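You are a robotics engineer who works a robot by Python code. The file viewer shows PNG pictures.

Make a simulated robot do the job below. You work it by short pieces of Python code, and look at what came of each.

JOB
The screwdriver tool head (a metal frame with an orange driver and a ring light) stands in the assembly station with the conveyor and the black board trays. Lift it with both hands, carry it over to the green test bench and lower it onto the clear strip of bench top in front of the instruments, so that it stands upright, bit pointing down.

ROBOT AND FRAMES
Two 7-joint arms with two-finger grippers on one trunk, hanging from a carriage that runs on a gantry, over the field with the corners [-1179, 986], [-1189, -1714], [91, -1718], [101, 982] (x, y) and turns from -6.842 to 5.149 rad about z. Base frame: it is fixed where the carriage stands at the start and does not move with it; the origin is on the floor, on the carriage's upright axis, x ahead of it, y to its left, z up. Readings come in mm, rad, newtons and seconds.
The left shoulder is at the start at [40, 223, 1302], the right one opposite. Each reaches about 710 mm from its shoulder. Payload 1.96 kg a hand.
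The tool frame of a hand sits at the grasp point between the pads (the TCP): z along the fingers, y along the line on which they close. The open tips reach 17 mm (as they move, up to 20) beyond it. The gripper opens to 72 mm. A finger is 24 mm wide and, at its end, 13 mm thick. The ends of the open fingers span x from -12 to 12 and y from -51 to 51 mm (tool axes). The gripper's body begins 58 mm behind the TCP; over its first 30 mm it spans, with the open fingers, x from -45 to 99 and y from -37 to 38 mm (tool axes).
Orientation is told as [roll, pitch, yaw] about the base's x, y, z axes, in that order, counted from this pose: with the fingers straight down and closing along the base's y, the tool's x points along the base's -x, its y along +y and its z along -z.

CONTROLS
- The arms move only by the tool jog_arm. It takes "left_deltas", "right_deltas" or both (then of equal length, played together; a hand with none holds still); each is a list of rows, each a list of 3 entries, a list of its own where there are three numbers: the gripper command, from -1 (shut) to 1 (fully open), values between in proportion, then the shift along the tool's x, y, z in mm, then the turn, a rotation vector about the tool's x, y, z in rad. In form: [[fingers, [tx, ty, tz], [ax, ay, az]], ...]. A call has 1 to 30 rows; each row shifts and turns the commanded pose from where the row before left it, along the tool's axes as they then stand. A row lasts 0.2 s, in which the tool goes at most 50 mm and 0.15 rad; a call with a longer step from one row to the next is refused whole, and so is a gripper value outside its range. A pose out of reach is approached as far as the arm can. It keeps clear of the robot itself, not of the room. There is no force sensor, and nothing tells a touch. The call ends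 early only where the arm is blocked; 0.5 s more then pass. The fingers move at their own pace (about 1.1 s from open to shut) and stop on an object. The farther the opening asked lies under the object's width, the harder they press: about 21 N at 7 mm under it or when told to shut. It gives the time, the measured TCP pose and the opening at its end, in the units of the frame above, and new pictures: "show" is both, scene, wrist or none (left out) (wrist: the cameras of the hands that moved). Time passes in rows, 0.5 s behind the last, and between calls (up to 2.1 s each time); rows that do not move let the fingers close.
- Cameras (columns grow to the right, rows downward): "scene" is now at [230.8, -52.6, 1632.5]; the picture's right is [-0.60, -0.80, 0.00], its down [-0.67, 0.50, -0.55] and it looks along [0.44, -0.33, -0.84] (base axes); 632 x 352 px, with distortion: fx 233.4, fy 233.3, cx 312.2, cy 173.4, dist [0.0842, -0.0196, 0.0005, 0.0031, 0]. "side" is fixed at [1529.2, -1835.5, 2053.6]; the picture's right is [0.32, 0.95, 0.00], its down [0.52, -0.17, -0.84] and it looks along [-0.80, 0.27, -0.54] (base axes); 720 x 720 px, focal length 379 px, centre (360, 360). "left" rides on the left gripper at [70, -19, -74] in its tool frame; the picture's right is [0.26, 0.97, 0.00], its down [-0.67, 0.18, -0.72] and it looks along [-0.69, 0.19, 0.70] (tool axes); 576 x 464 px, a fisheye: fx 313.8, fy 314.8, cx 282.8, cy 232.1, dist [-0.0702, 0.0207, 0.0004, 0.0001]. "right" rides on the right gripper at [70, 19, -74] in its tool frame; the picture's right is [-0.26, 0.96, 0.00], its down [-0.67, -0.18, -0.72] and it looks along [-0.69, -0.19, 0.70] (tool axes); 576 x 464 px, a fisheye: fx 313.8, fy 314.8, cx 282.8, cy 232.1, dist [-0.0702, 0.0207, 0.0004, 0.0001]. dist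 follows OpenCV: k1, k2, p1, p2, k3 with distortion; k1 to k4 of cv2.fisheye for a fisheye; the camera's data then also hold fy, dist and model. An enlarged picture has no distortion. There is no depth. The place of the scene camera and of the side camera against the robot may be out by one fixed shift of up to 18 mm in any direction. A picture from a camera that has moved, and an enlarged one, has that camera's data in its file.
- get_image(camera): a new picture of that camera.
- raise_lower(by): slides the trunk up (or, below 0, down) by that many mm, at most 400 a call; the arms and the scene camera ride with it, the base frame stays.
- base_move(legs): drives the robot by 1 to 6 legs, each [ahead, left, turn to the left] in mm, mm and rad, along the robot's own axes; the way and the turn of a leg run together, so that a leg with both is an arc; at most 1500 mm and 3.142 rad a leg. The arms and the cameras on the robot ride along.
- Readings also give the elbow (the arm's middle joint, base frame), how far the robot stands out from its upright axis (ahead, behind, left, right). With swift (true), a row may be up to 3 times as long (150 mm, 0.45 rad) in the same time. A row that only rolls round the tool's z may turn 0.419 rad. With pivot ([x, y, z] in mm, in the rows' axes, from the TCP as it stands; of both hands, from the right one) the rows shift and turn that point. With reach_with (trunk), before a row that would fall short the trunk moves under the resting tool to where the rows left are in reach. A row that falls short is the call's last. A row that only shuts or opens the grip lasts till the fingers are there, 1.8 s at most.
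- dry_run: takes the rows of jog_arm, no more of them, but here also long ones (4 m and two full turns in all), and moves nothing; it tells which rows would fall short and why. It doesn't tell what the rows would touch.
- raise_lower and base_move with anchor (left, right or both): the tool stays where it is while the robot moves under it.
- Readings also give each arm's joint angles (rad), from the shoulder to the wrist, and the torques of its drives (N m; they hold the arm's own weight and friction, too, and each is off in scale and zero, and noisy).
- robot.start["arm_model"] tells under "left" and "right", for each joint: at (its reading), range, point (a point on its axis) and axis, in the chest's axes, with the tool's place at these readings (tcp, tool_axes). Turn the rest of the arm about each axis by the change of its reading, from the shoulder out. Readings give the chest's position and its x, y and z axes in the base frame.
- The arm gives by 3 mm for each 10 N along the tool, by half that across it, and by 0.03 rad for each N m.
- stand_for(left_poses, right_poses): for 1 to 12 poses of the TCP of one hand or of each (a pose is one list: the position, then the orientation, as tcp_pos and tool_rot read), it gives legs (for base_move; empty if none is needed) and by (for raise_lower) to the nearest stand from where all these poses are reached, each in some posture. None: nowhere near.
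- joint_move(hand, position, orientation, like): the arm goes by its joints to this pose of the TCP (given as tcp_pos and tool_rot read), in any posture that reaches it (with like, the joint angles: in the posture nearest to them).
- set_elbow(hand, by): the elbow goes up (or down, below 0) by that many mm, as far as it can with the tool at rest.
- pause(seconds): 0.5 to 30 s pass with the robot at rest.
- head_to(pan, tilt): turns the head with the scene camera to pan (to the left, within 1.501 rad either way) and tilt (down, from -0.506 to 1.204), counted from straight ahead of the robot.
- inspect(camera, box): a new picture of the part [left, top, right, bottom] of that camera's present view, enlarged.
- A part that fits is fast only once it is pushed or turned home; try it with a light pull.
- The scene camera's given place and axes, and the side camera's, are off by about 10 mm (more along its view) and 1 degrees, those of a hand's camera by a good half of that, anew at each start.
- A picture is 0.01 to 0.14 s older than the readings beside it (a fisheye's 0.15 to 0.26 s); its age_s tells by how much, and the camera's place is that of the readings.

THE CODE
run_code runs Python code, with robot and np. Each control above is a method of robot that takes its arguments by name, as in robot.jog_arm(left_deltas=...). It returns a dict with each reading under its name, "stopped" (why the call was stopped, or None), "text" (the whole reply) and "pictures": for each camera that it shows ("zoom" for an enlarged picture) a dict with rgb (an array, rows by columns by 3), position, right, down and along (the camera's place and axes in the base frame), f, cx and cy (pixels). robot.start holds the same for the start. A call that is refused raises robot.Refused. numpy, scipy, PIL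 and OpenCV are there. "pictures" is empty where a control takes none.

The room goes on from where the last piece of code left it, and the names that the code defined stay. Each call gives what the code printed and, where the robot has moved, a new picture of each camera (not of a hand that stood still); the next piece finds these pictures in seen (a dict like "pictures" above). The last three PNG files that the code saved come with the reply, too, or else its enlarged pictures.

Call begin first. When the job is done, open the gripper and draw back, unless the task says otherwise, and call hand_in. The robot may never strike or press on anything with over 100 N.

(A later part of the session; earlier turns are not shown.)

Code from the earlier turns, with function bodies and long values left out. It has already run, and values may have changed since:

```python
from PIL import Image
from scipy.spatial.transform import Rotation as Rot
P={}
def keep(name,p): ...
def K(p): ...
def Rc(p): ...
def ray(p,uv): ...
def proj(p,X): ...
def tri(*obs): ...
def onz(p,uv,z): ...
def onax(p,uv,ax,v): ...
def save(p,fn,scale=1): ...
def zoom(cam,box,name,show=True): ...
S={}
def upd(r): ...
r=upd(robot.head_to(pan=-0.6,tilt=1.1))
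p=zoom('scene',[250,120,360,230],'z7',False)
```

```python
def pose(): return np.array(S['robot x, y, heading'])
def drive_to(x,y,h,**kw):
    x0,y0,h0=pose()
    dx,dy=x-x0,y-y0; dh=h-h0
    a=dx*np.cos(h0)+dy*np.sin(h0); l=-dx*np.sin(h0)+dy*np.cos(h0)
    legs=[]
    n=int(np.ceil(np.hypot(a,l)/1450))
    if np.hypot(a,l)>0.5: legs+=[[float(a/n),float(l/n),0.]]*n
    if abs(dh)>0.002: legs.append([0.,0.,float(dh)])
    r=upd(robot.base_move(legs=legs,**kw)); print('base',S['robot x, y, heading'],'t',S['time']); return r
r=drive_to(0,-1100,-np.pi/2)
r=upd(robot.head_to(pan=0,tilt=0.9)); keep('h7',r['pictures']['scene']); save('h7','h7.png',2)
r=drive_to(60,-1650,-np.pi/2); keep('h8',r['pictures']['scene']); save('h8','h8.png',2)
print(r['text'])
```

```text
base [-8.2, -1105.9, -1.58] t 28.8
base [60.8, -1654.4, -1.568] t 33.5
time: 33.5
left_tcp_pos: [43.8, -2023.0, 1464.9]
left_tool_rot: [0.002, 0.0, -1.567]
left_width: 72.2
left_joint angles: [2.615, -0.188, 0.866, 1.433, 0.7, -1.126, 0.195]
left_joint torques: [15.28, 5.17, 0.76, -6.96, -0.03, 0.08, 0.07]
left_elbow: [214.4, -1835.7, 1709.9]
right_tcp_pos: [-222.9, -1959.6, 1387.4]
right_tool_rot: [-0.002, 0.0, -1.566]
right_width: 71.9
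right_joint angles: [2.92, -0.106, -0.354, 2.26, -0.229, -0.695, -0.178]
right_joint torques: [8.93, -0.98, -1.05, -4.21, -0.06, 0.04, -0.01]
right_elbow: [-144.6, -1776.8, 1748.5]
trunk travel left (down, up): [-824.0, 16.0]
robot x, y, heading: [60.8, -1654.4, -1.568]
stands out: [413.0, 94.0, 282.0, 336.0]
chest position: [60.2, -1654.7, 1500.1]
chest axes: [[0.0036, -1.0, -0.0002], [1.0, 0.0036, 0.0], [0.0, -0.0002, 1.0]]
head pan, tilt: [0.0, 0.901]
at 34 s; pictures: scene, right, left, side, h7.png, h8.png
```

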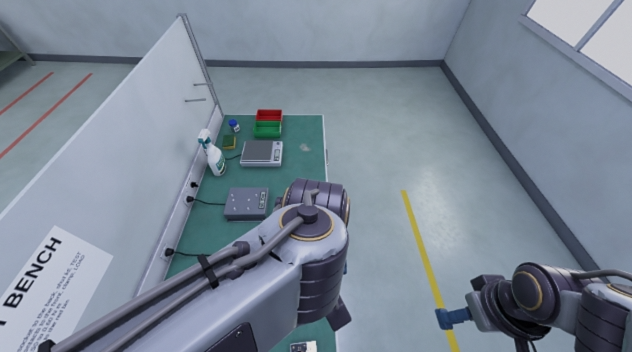

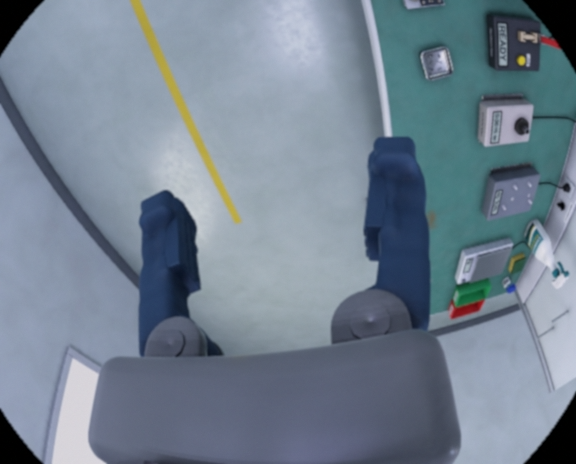

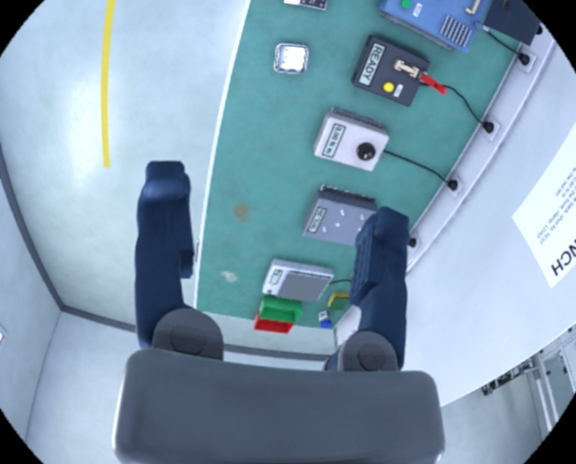

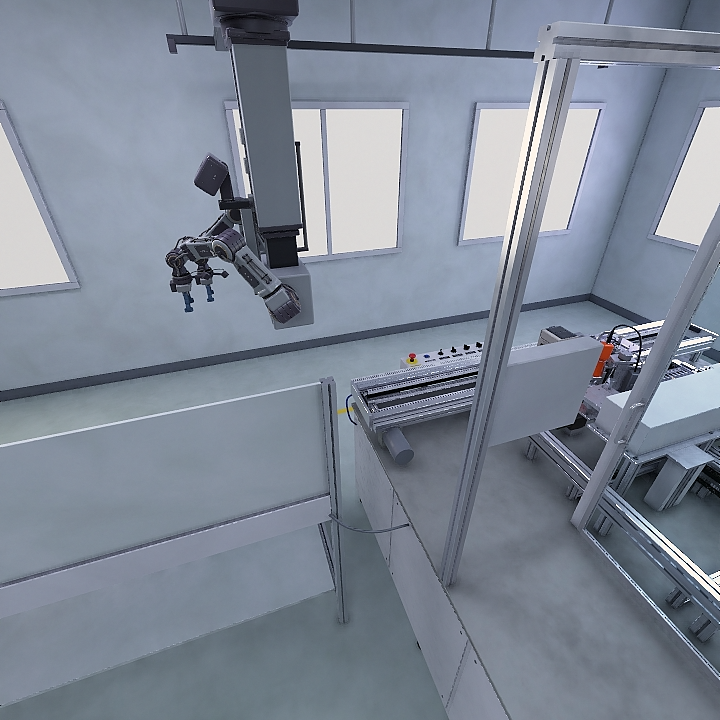

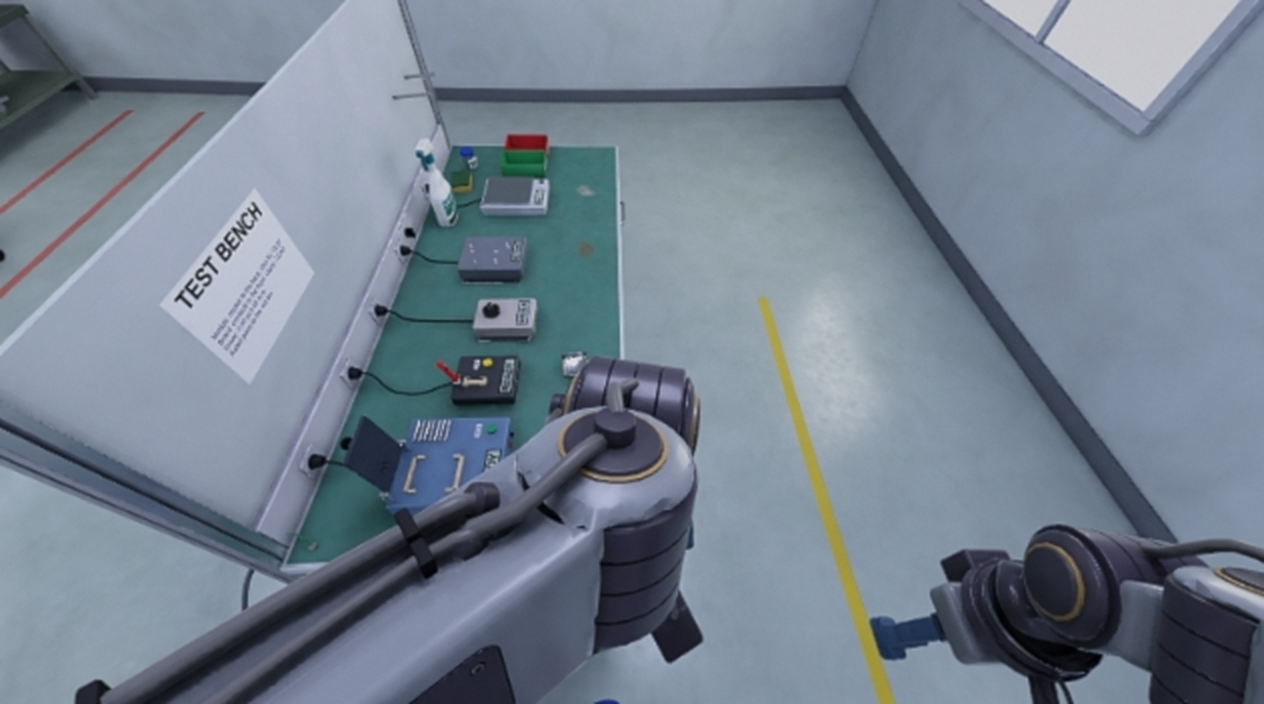

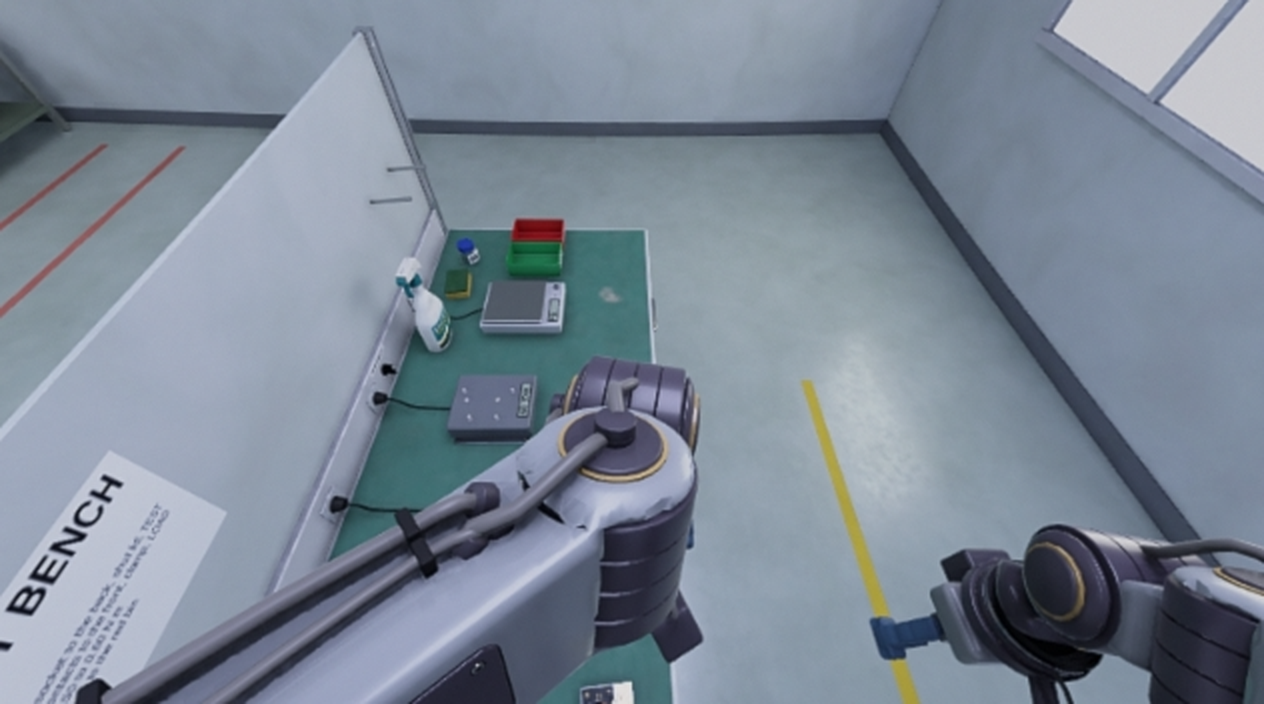

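```python
keep('bl',seen['left']);keep('br',seen['right'])
print('stain',tri(('bl',(241,211)),('br',(431,219)),('h7',(293,124.5)),('b1',(379,134))))
print('stain2',tri(('bl',(229,276)),('h8',(305,147.5)),('h7',(292.5,95.5))))
print('dish',tri(('bl',(291,58)),('br',(436,62)),('b1',(377,190))))
print('knob',tri(('bl',(366,151)),('br',(523,126)),('h7',(245.5,155))))
print('yellow',tri(('bl',(389,87)),('br',(522,61)),('h7',(244,181))))
print('corner',tri(('bl',(195,312)),('h8',(323.5,115)),('h7',(308,73.5))))
p=zoom('left',[200,0,440,240],'bl2',False); save(p,'bl2.png',1.5)
p=zoom('right',[350,0,560,210],'br2',False); save(p,'br2.png',1.5)
```

```text
stain (array([   97.949, -2604.092,   814.138]), array([28.759, 11.078,  7.842, 29.779]))
stain2 (array([  100.55 , -2887.813,   852.674]), array([24.836,  6.368, 18.895]))
dish (array([  101.701, -2100.013,   840.594]), array([18.073, 18.961, 32.817]))
knob (array([  344.683, -2268.797,   866.58 ]), array([14.313,  8.769, 11.172]))
yellow (array([  324.522, -2086.893,   864.053]), array([ 9.898,  8.87 , 10.611]))
corner (array([  -12.057, -3117.31 ,   901.504]), array([24.822,  8.317, 23.838]))
at 34 s; pictures: bl2.png, br2.png
```

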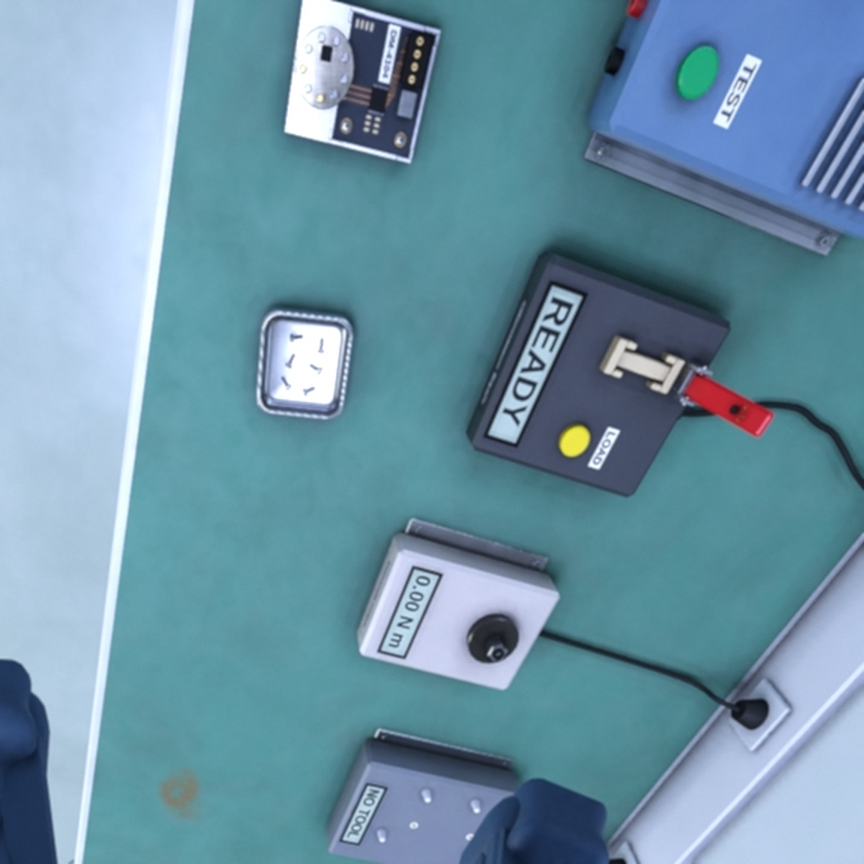

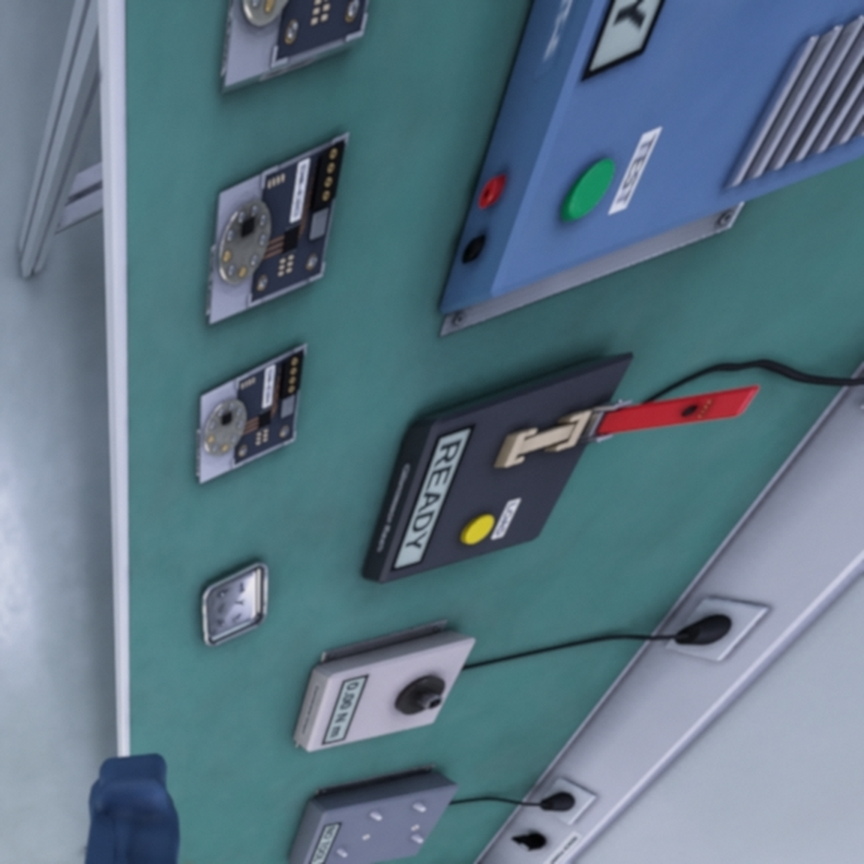

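```python
R0=np.diag([-1.,1,-1])
def Rtool(rpy): return Rot.from_euler('xyz',rpy).as_matrix()@R0
def rpy_of(R): return Rot.from_matrix(R@R0.T).as_euler('xyz')
def tcp(h): return np.array(S[h+'_tcp_pos']),Rtool(S[h+'_tool_rot'])
CAL=[]
def snap(tag,cams=('left','right','scene')):
    for c in cams:
        p=robot.get_image(camera=c)['pictures'][c]; p['cam']=c; p['S']=dict(S); keep(tag+'_'+c,p); CAL.append(tag+'_'+c)
snap('c0')
r=upd(robot.raise_lower(by=-250)); snap('c1')
r=drive_to(-60,-1560,-np.pi/2+0.35); snap('c2')
r=drive_to(80,-1500,-np.pi/2+0.6); snap('c3')
r=upd(robot.head_to(pan=-0.6,tilt=1.0)); snap('c3b',['scene'])
r=upd(robot.raise_lower(by=250)); snap('c4')
r=drive_to(-100,-1700,-0.3); snap('c5')
r=upd(robot.head_to(pan=-1.0,tilt=0.8)); snap('c5b',['scene'])
def sheet(names,fn,cols=3):
    ims=[Image.fromarray(P[n]['rgb']) for n in names]; w=max(i.width for i in ims);h=max(i.height for i in ims)
    o=Image.new('RGB',(w*cols,h*((len(ims)+cols-1)//cols)))
    for i,im in enumerate(ims): o.paste(im,(w*(i%cols),h*(i//cols)))
    o.save(fn)
sheet([f'c{i}_left' for i in range(6)],'a.png');sheet([f'c{i}_right' for i in range(6)],'b.png')
```

```text
base [-61.0, -1559.3, -1.21] t 39.9
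base [76.2, -1500.3, -0.977] t 42.2
base [-97.5, -1704.3, -0.296] t 50.7
at 52 s; pictures: scene, right, left, side, a.png, b.png
```

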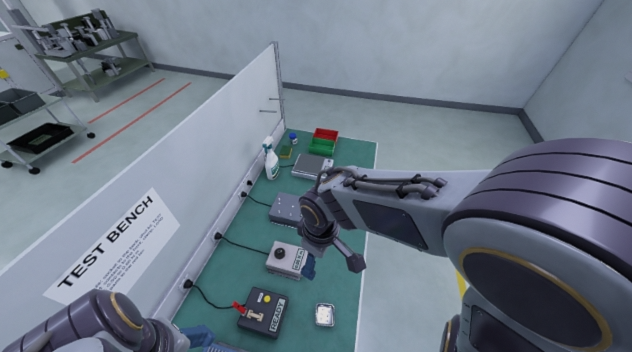

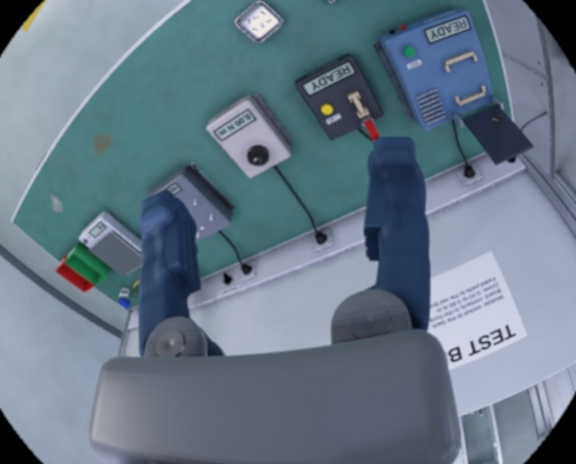

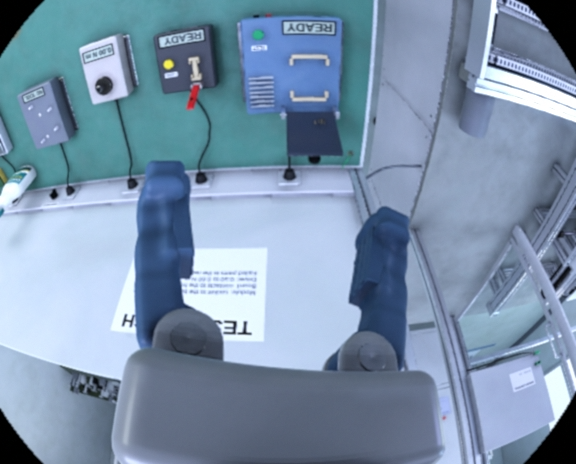

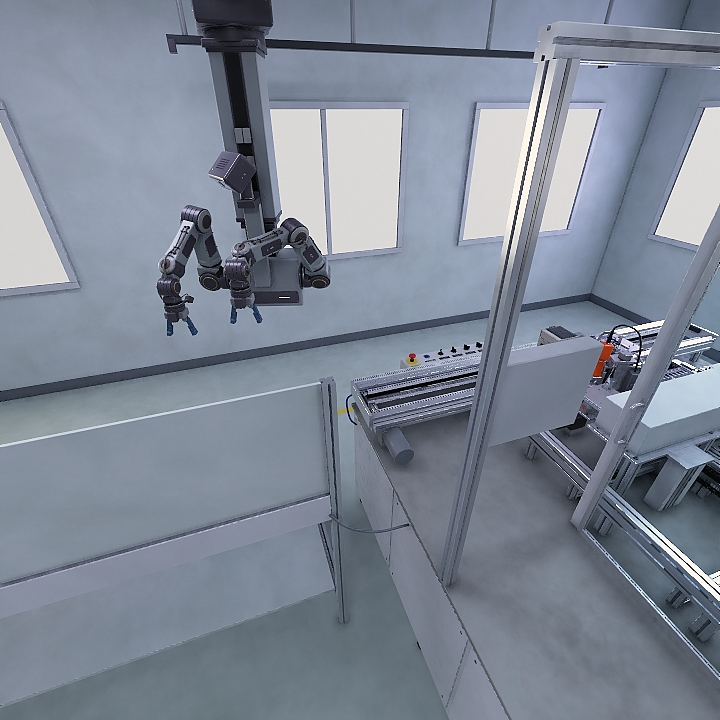

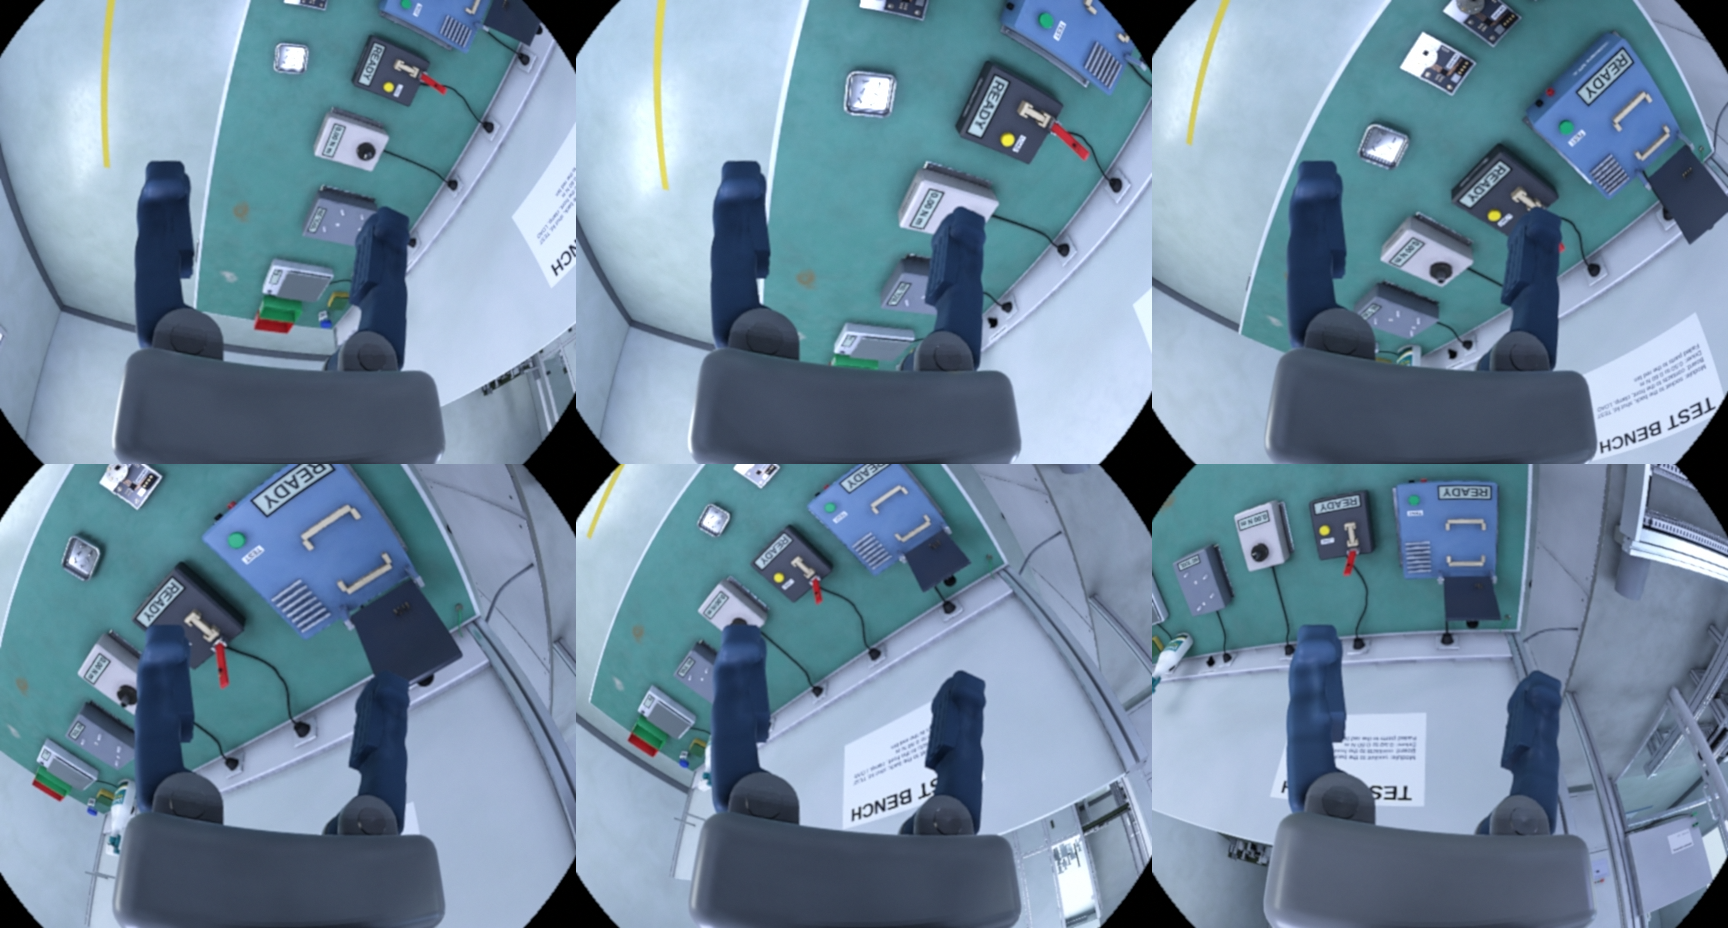

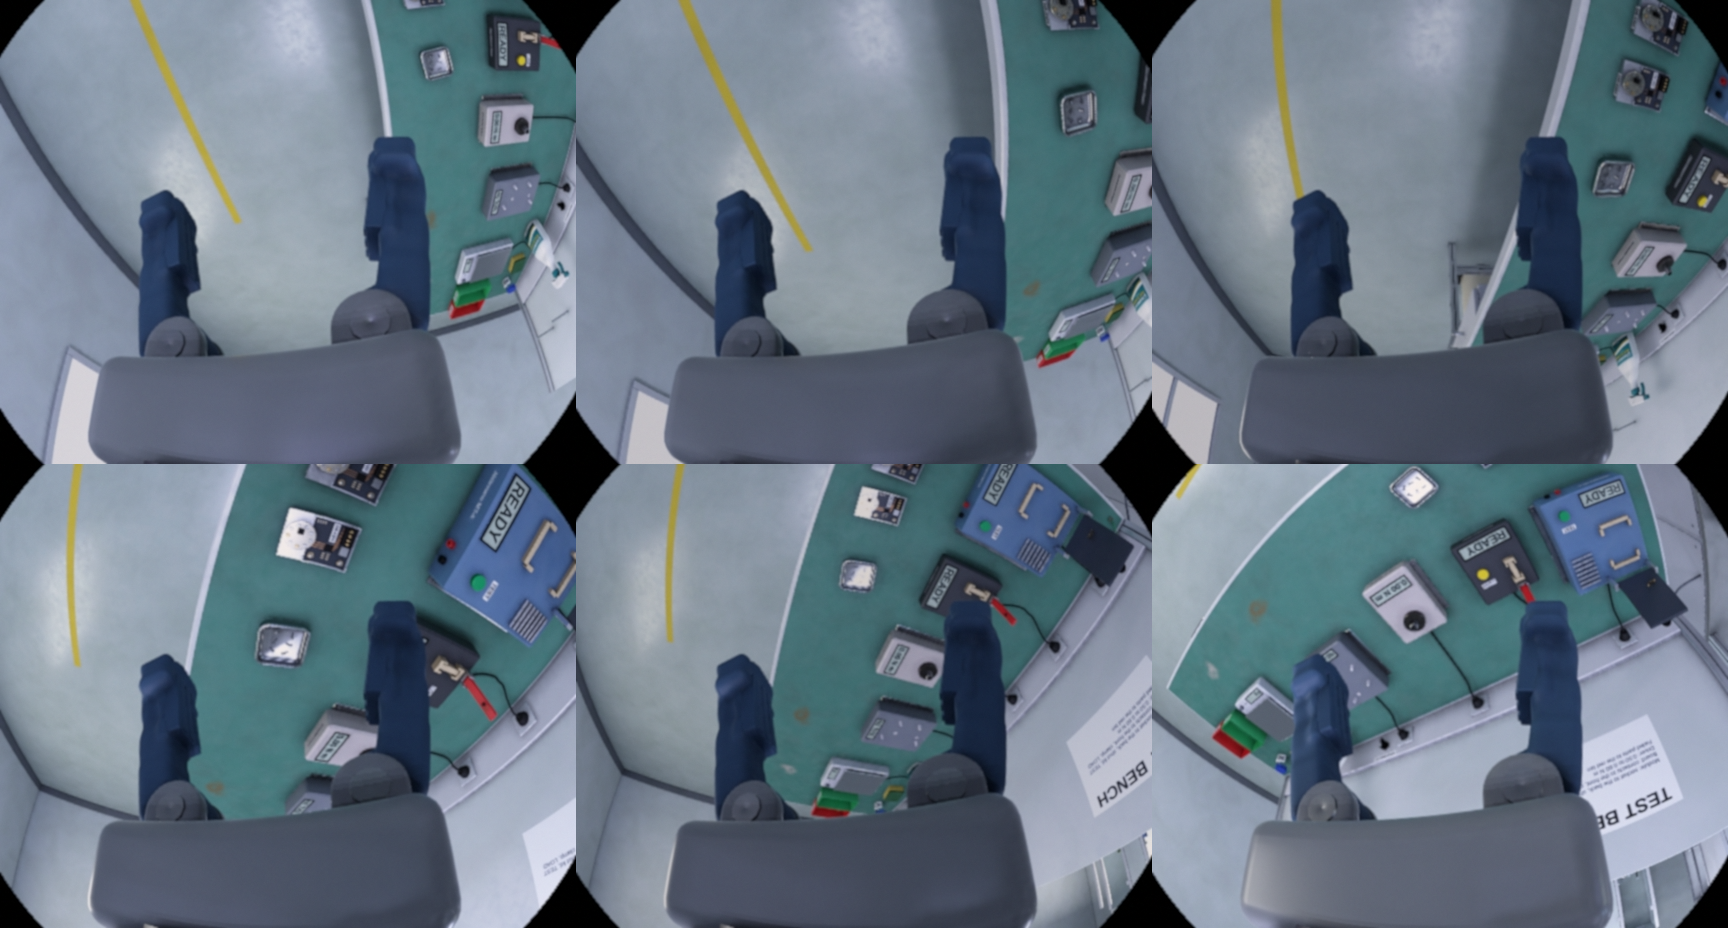

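```python
r=drive_to(-50,-500,0); r=upd(robot.head_to(pan=0.45,tilt=1.0)); snap('d0')
r=drive_to(60,-350,0.0); snap('d1')
r=drive_to(60,25,-0.5); r=upd(robot.head_to(pan=0.0,tilt=1.1)); snap('d2')
sheet([f'd{i}_{c}' for c in('left','right','scene') for i in range(3)],'a.png')
print(r['text'])
```

```text
base [-42.9, -500.0, -0.004] t 59.2
base [57.6, -349.5, 0.003] t 62.8
base [64.8, 24.8, -0.509] t 66.7
time: 68.0
left_tcp_pos: [377.2, -165.9, 1465.3]
left_tool_rot: [0.001, 0.0, -0.509]
left_width: 72.2
left_joint angles: [2.613, -0.188, 0.871, 1.429, 0.716, -1.126, 0.185]
left_joint torques: [14.61, 5.17, 0.52, -7.08, 0.04, -0.01, 0.08]
left_elbow: [298.9, 71.7, 1708.3]
right_tcp_pos: [191.2, -367.5, 1387.7]
right_tool_rot: [0.0, -0.001, -0.508]
right_width: 71.9
right_joint angles: [2.922, -0.105, -0.353, 2.26, -0.227, -0.696, -0.178]
right_joint torques: [8.83, -0.87, -1.18, -4.12, -0.05, -0.04, 0.03]
right_elbow: [73.7, -210.4, 1747.9]
trunk travel left (down, up): [-823.0, 17.0]
robot x, y, heading: [64.7, 24.8, -0.51]
stands out: [413.0, 94.0, 282.0, 336.0]
chest position: [63.5, 29.1, 1501.1]
chest axes: [[0.8741, -0.4858, 0.0], [0.4858, 0.8741, 0.0], [0.0, 0.0, 1.0]]
head pan, tilt: [0.0, 1.1]
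at 68 s; pictures: scene, right, left, side, a.png
```

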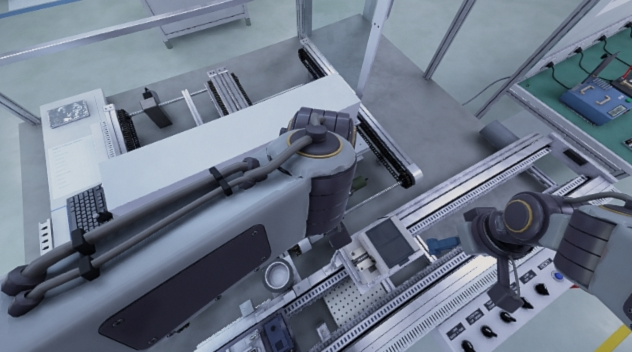

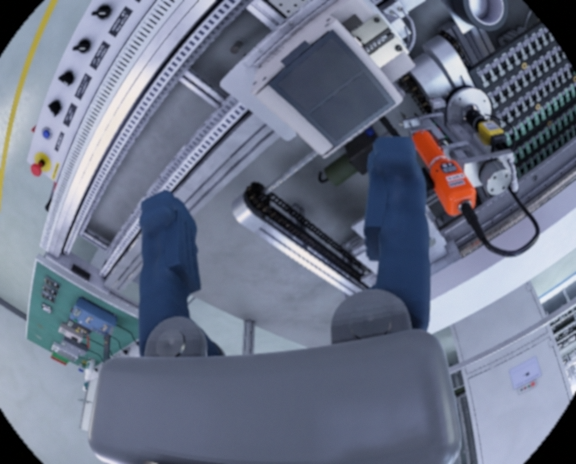

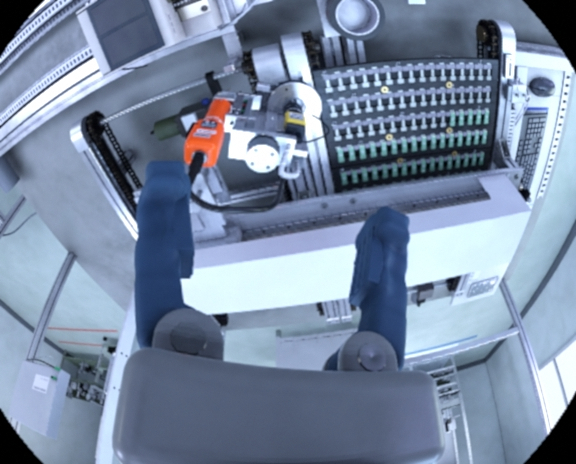

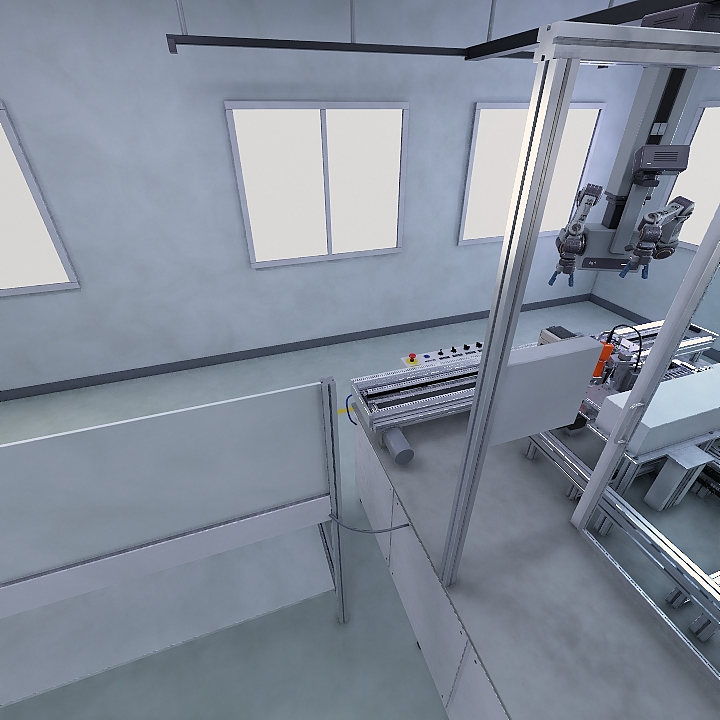

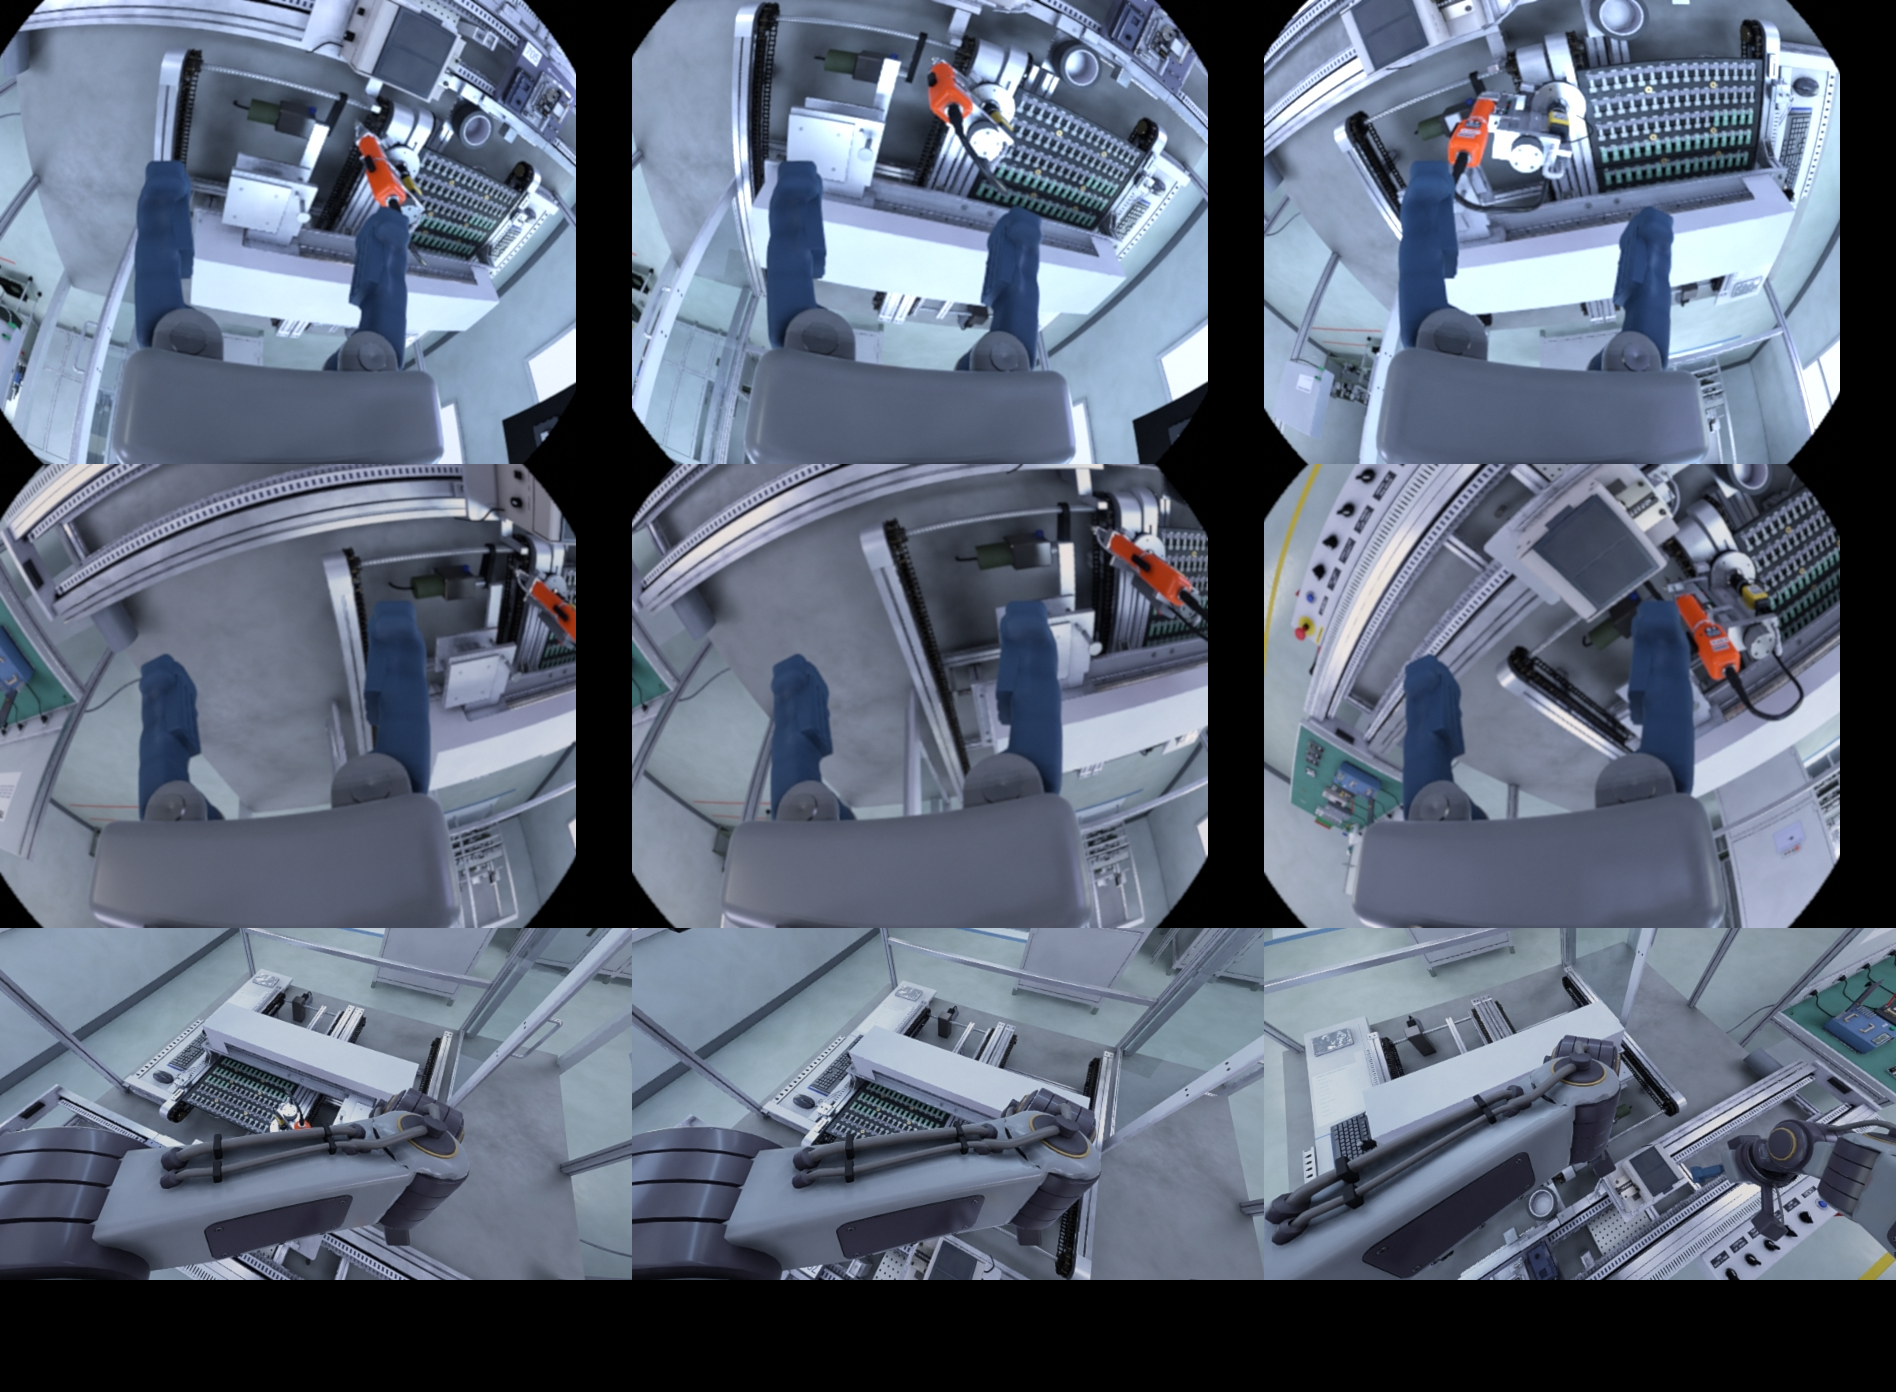

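```python
G={'left':1.,'right':1.}
def rows_between(p0,Ra,p1,Rb,n,g):
    rv=Rot.from_matrix(Ra.T@Rb).as_rotvec()/n
    rows=[];R=Ra.copy()
    for i in range(n):
        rows.append([float(g),(R.T@(np.array(p1)-p0)/n).tolist(),rv.tolist()])
        R=R@Rot.from_rotvec(rv).as_matrix()
    return rows
def plan(left=None,right=None,step=35,rstep=0.11,n=None):
    T={'left':left,'right':right}; N=1
    for h,t in T.items():
        if t is None: continue
        p,R=tcp(h); N=max(N,int(np.ceil(np.linalg.norm(np.array(t[0])-p)/step)),int(np.ceil(Rot.from_matrix(R.T@t[1]).magnitude()/rstep)))
    if n: N=max(N,n)
    return {h+'_deltas':rows_between(*tcp(h),t[0],t[1],N,G[h]) for h,t in T.items() if t is not None}
def brief():
    for h in('left','right'): print(h,S[h+'_tcp_pos'],S[h+'_tool_rot'],'w',S[h+'_width'],'q',S[h+'_joint angles'],'el',S[h+'_elbow'],'tq',S[h+'_joint torques'])
    print('chest',S['chest position'],'base',S['robot x, y, heading'],'t',S['time'])
def goto(left=None,right=None,quiet=False,**kw):
    a=plan(left,right,**kw); N=len(next(iter(a.values())))
    for i in range(0,N,30):
        r=upd(robot.jog_arm(**{k:v[i:i+30] for k,v in a.items()}))
        if r['stopped']: break
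    for h,t in(('left',left),('right',right)):
        if t is not None:
            p,R=tcp(h); print(h,'err',(p-t[0]).round(1),round(Rot.from_matrix(R.T@t[1]).magnitude(),3))
    if not quiet: brief()
    return r
def dry(left=None,right=None,**kw):
    a=plan(left,right,**kw); r=robot.dry_run(**a); print(r['text']); return r
HO=np.array([535.,-226,0]);HY=-0.5
def Rz(a): return Rot.from_euler('z',a).as_matrix()
def H(a,l,z): return HO+Rz(HY)@np.array([a,l,z],float)
def toH(X): return (np.array(X)-HO)@Rz(HY)
def RH(yaw=0,pitch=0,roll=0): return Rtool([roll,pitch,HY+yaw])
L=(H(-90,200,1380),RH(-0.9)); Rr=(H(-130,-200,1380),RH(0.9))
dry(L,Rr)
```

```text
every row is in reach
at 68 s; pictures: scene, side
```

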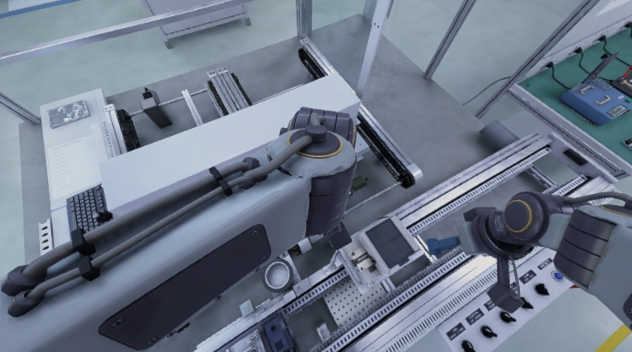

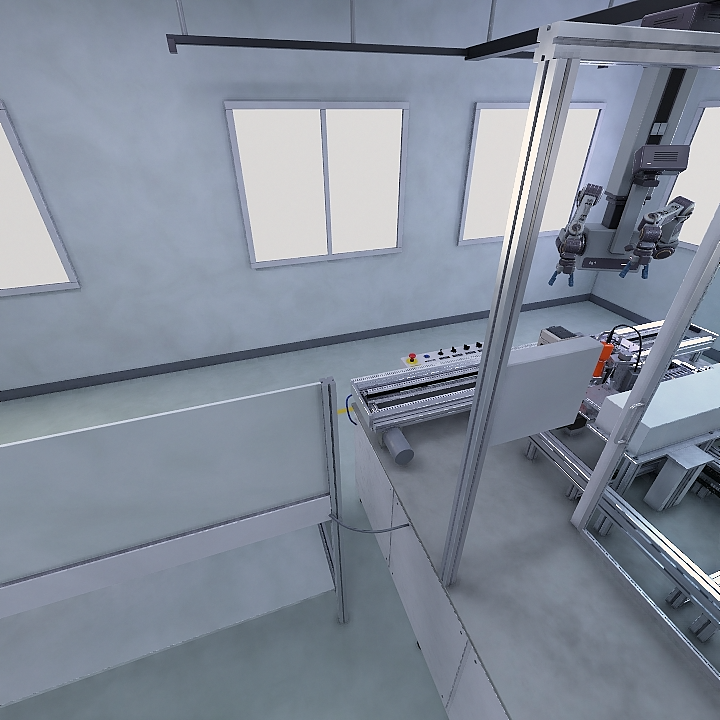

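```python
goto(L,Rr); snap('e0')
r=upd(robot.raise_lower(by=-130)); snap('e1'); brief()
p=zoom('scene',[260,110,370,230],'z8',False); save(p,'z8.png',2)
```

```text
left err [-1.9 -0.3 -0.1] 0.003
right err [-0.1  1.2  0.6] 0.004
left [550.0, -7.6, 1379.9] [-0.002, -0.002, -1.399] w 72.2 q [2.52, 0.087, 0.206, 1.623, 0.302, -0.895, -1.009] el [366.7, 134.0, 1695.3] tq [17.75, 0.42, 0.2, -6.72, -0.02, -0.08, 0.04]
right [324.9, -338.0, 1380.6] [-0.001, 0.004, 0.401] w 71.9 q [2.635, -0.215, -0.152, 1.81, -0.38, -0.813, -0.66] el [142.6, -212.1, 1713.4] tq [13.49, 1.04, -1.75, -4.23, -0.08, 0.02, 0.01]
chest [63.5, 29.1, 1501.1] base [64.7, 24.8, -0.51] t 70.4
left [550.8, -7.5, 1249.6] [-0.002, 0.0, -1.397] w 72.2 q [2.515, 0.093, 0.218, 1.623, 0.321, -0.89, -1.016] el [370.3, 135.4, 1568.3] tq [17.8, 0.7, 0.61, -6.19, -0.01, 0.12, 0.07]
right [326.0, -337.2, 1249.5] [0.001, 0.001, 0.404] w 71.9 q [2.634, -0.213, -0.15, 1.812, -0.374, -0.806, -0.665] el [144.6, -214.3, 1583.2] tq [12.56, 1.03, -1.39, -4.52, 0.0, 0.02, -0.02]
chest [66.1, 28.5, 1373.9] base [64.8, 24.8, -0.51] t 72.5
at 73 s; pictures: scene, right, left, side, z8.png
```

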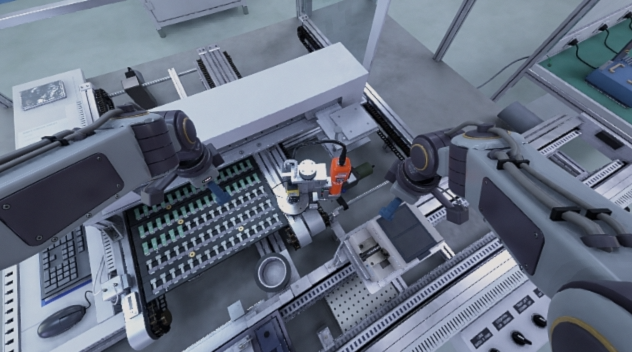

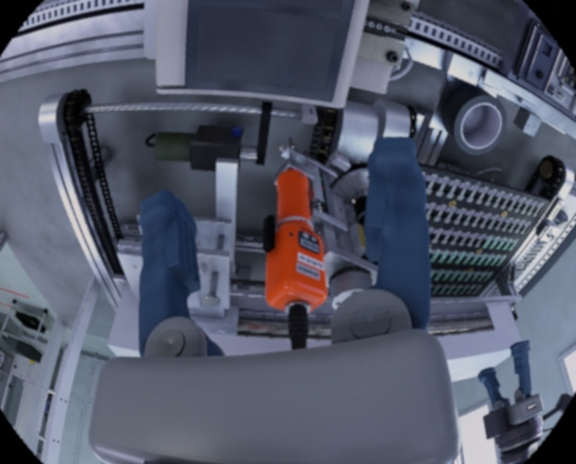

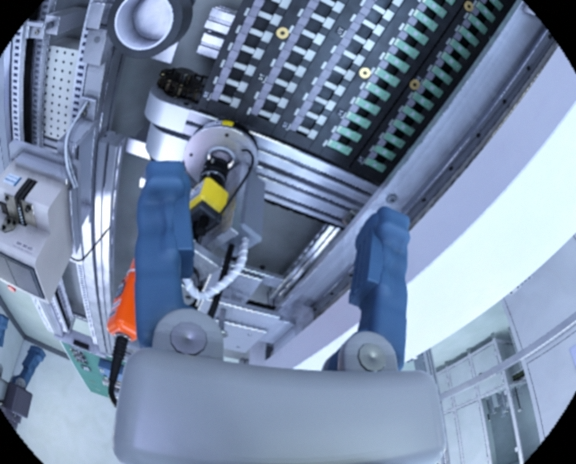

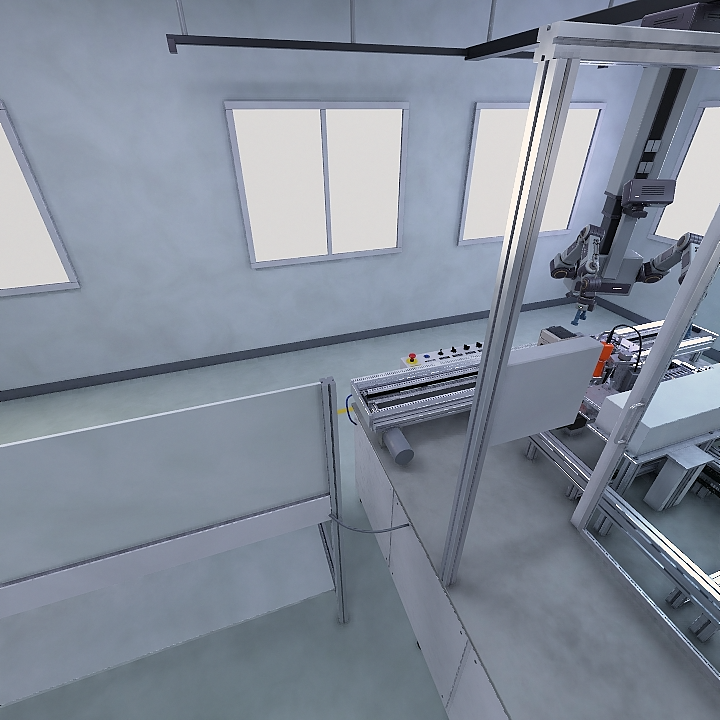

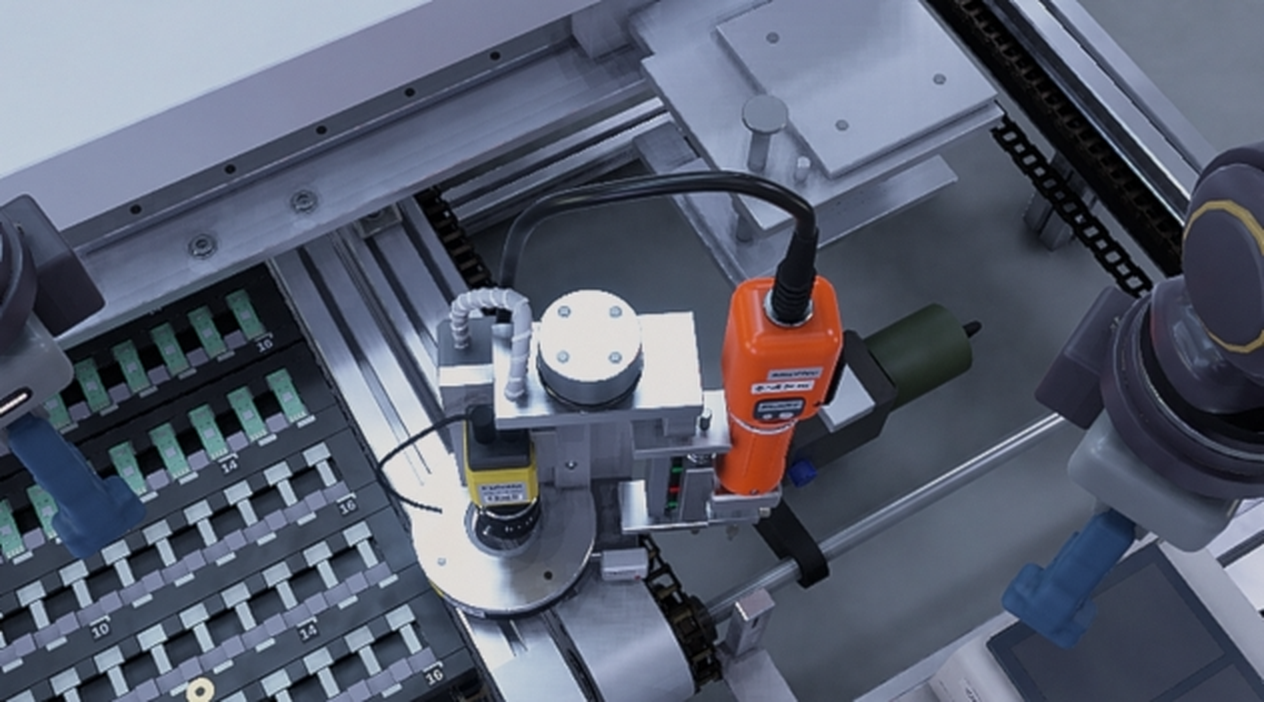

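```python
L=(H(10,170,1260),RH(-1.8)); Rr=(H(-10,-240,1260),RH(1.6))
dry(L,Rr)
goto(L,Rr); snap('e2')
p=zoom('left',[170,100,390,360],'zl1',False); save(p,'a.png',2)
p=zoom('right',[190,100,400,360],'zr1',False); save(p,'b.png',2)
```

```text
every row is in reach
left err [-0.8  0.6 -0.3] 0.005
right err [-0.8 -1.7  0.1] 0.005
left [624.5, -81.0, 1259.7] [-0.001, 0.005, -2.302] w 72.2 q [2.133, -0.082, 0.033, 0.862, -0.042, -1.269, -1.667] el [402.5, 70.2, 1485.0] tq [24.15, 1.33, -0.52, -7.69, 0.07, 0.14, 0.1]
right [410.4, -433.5, 1260.1] [-0.004, 0.001, 1.097] w 71.9 q [2.19, -0.016, -0.243, 0.979, -0.55, -1.169, -1.218] el [187.6, -299.3, 1502.5] tq [18.66, -0.7, -1.21, -5.04, -0.04, 0.03, 0.02]
chest [66.2, 28.5, 1373.9] base [64.7, 24.8, -0.51] t 75.0
at 75 s; pictures: scene, right, left, side, a.png, b.png
```

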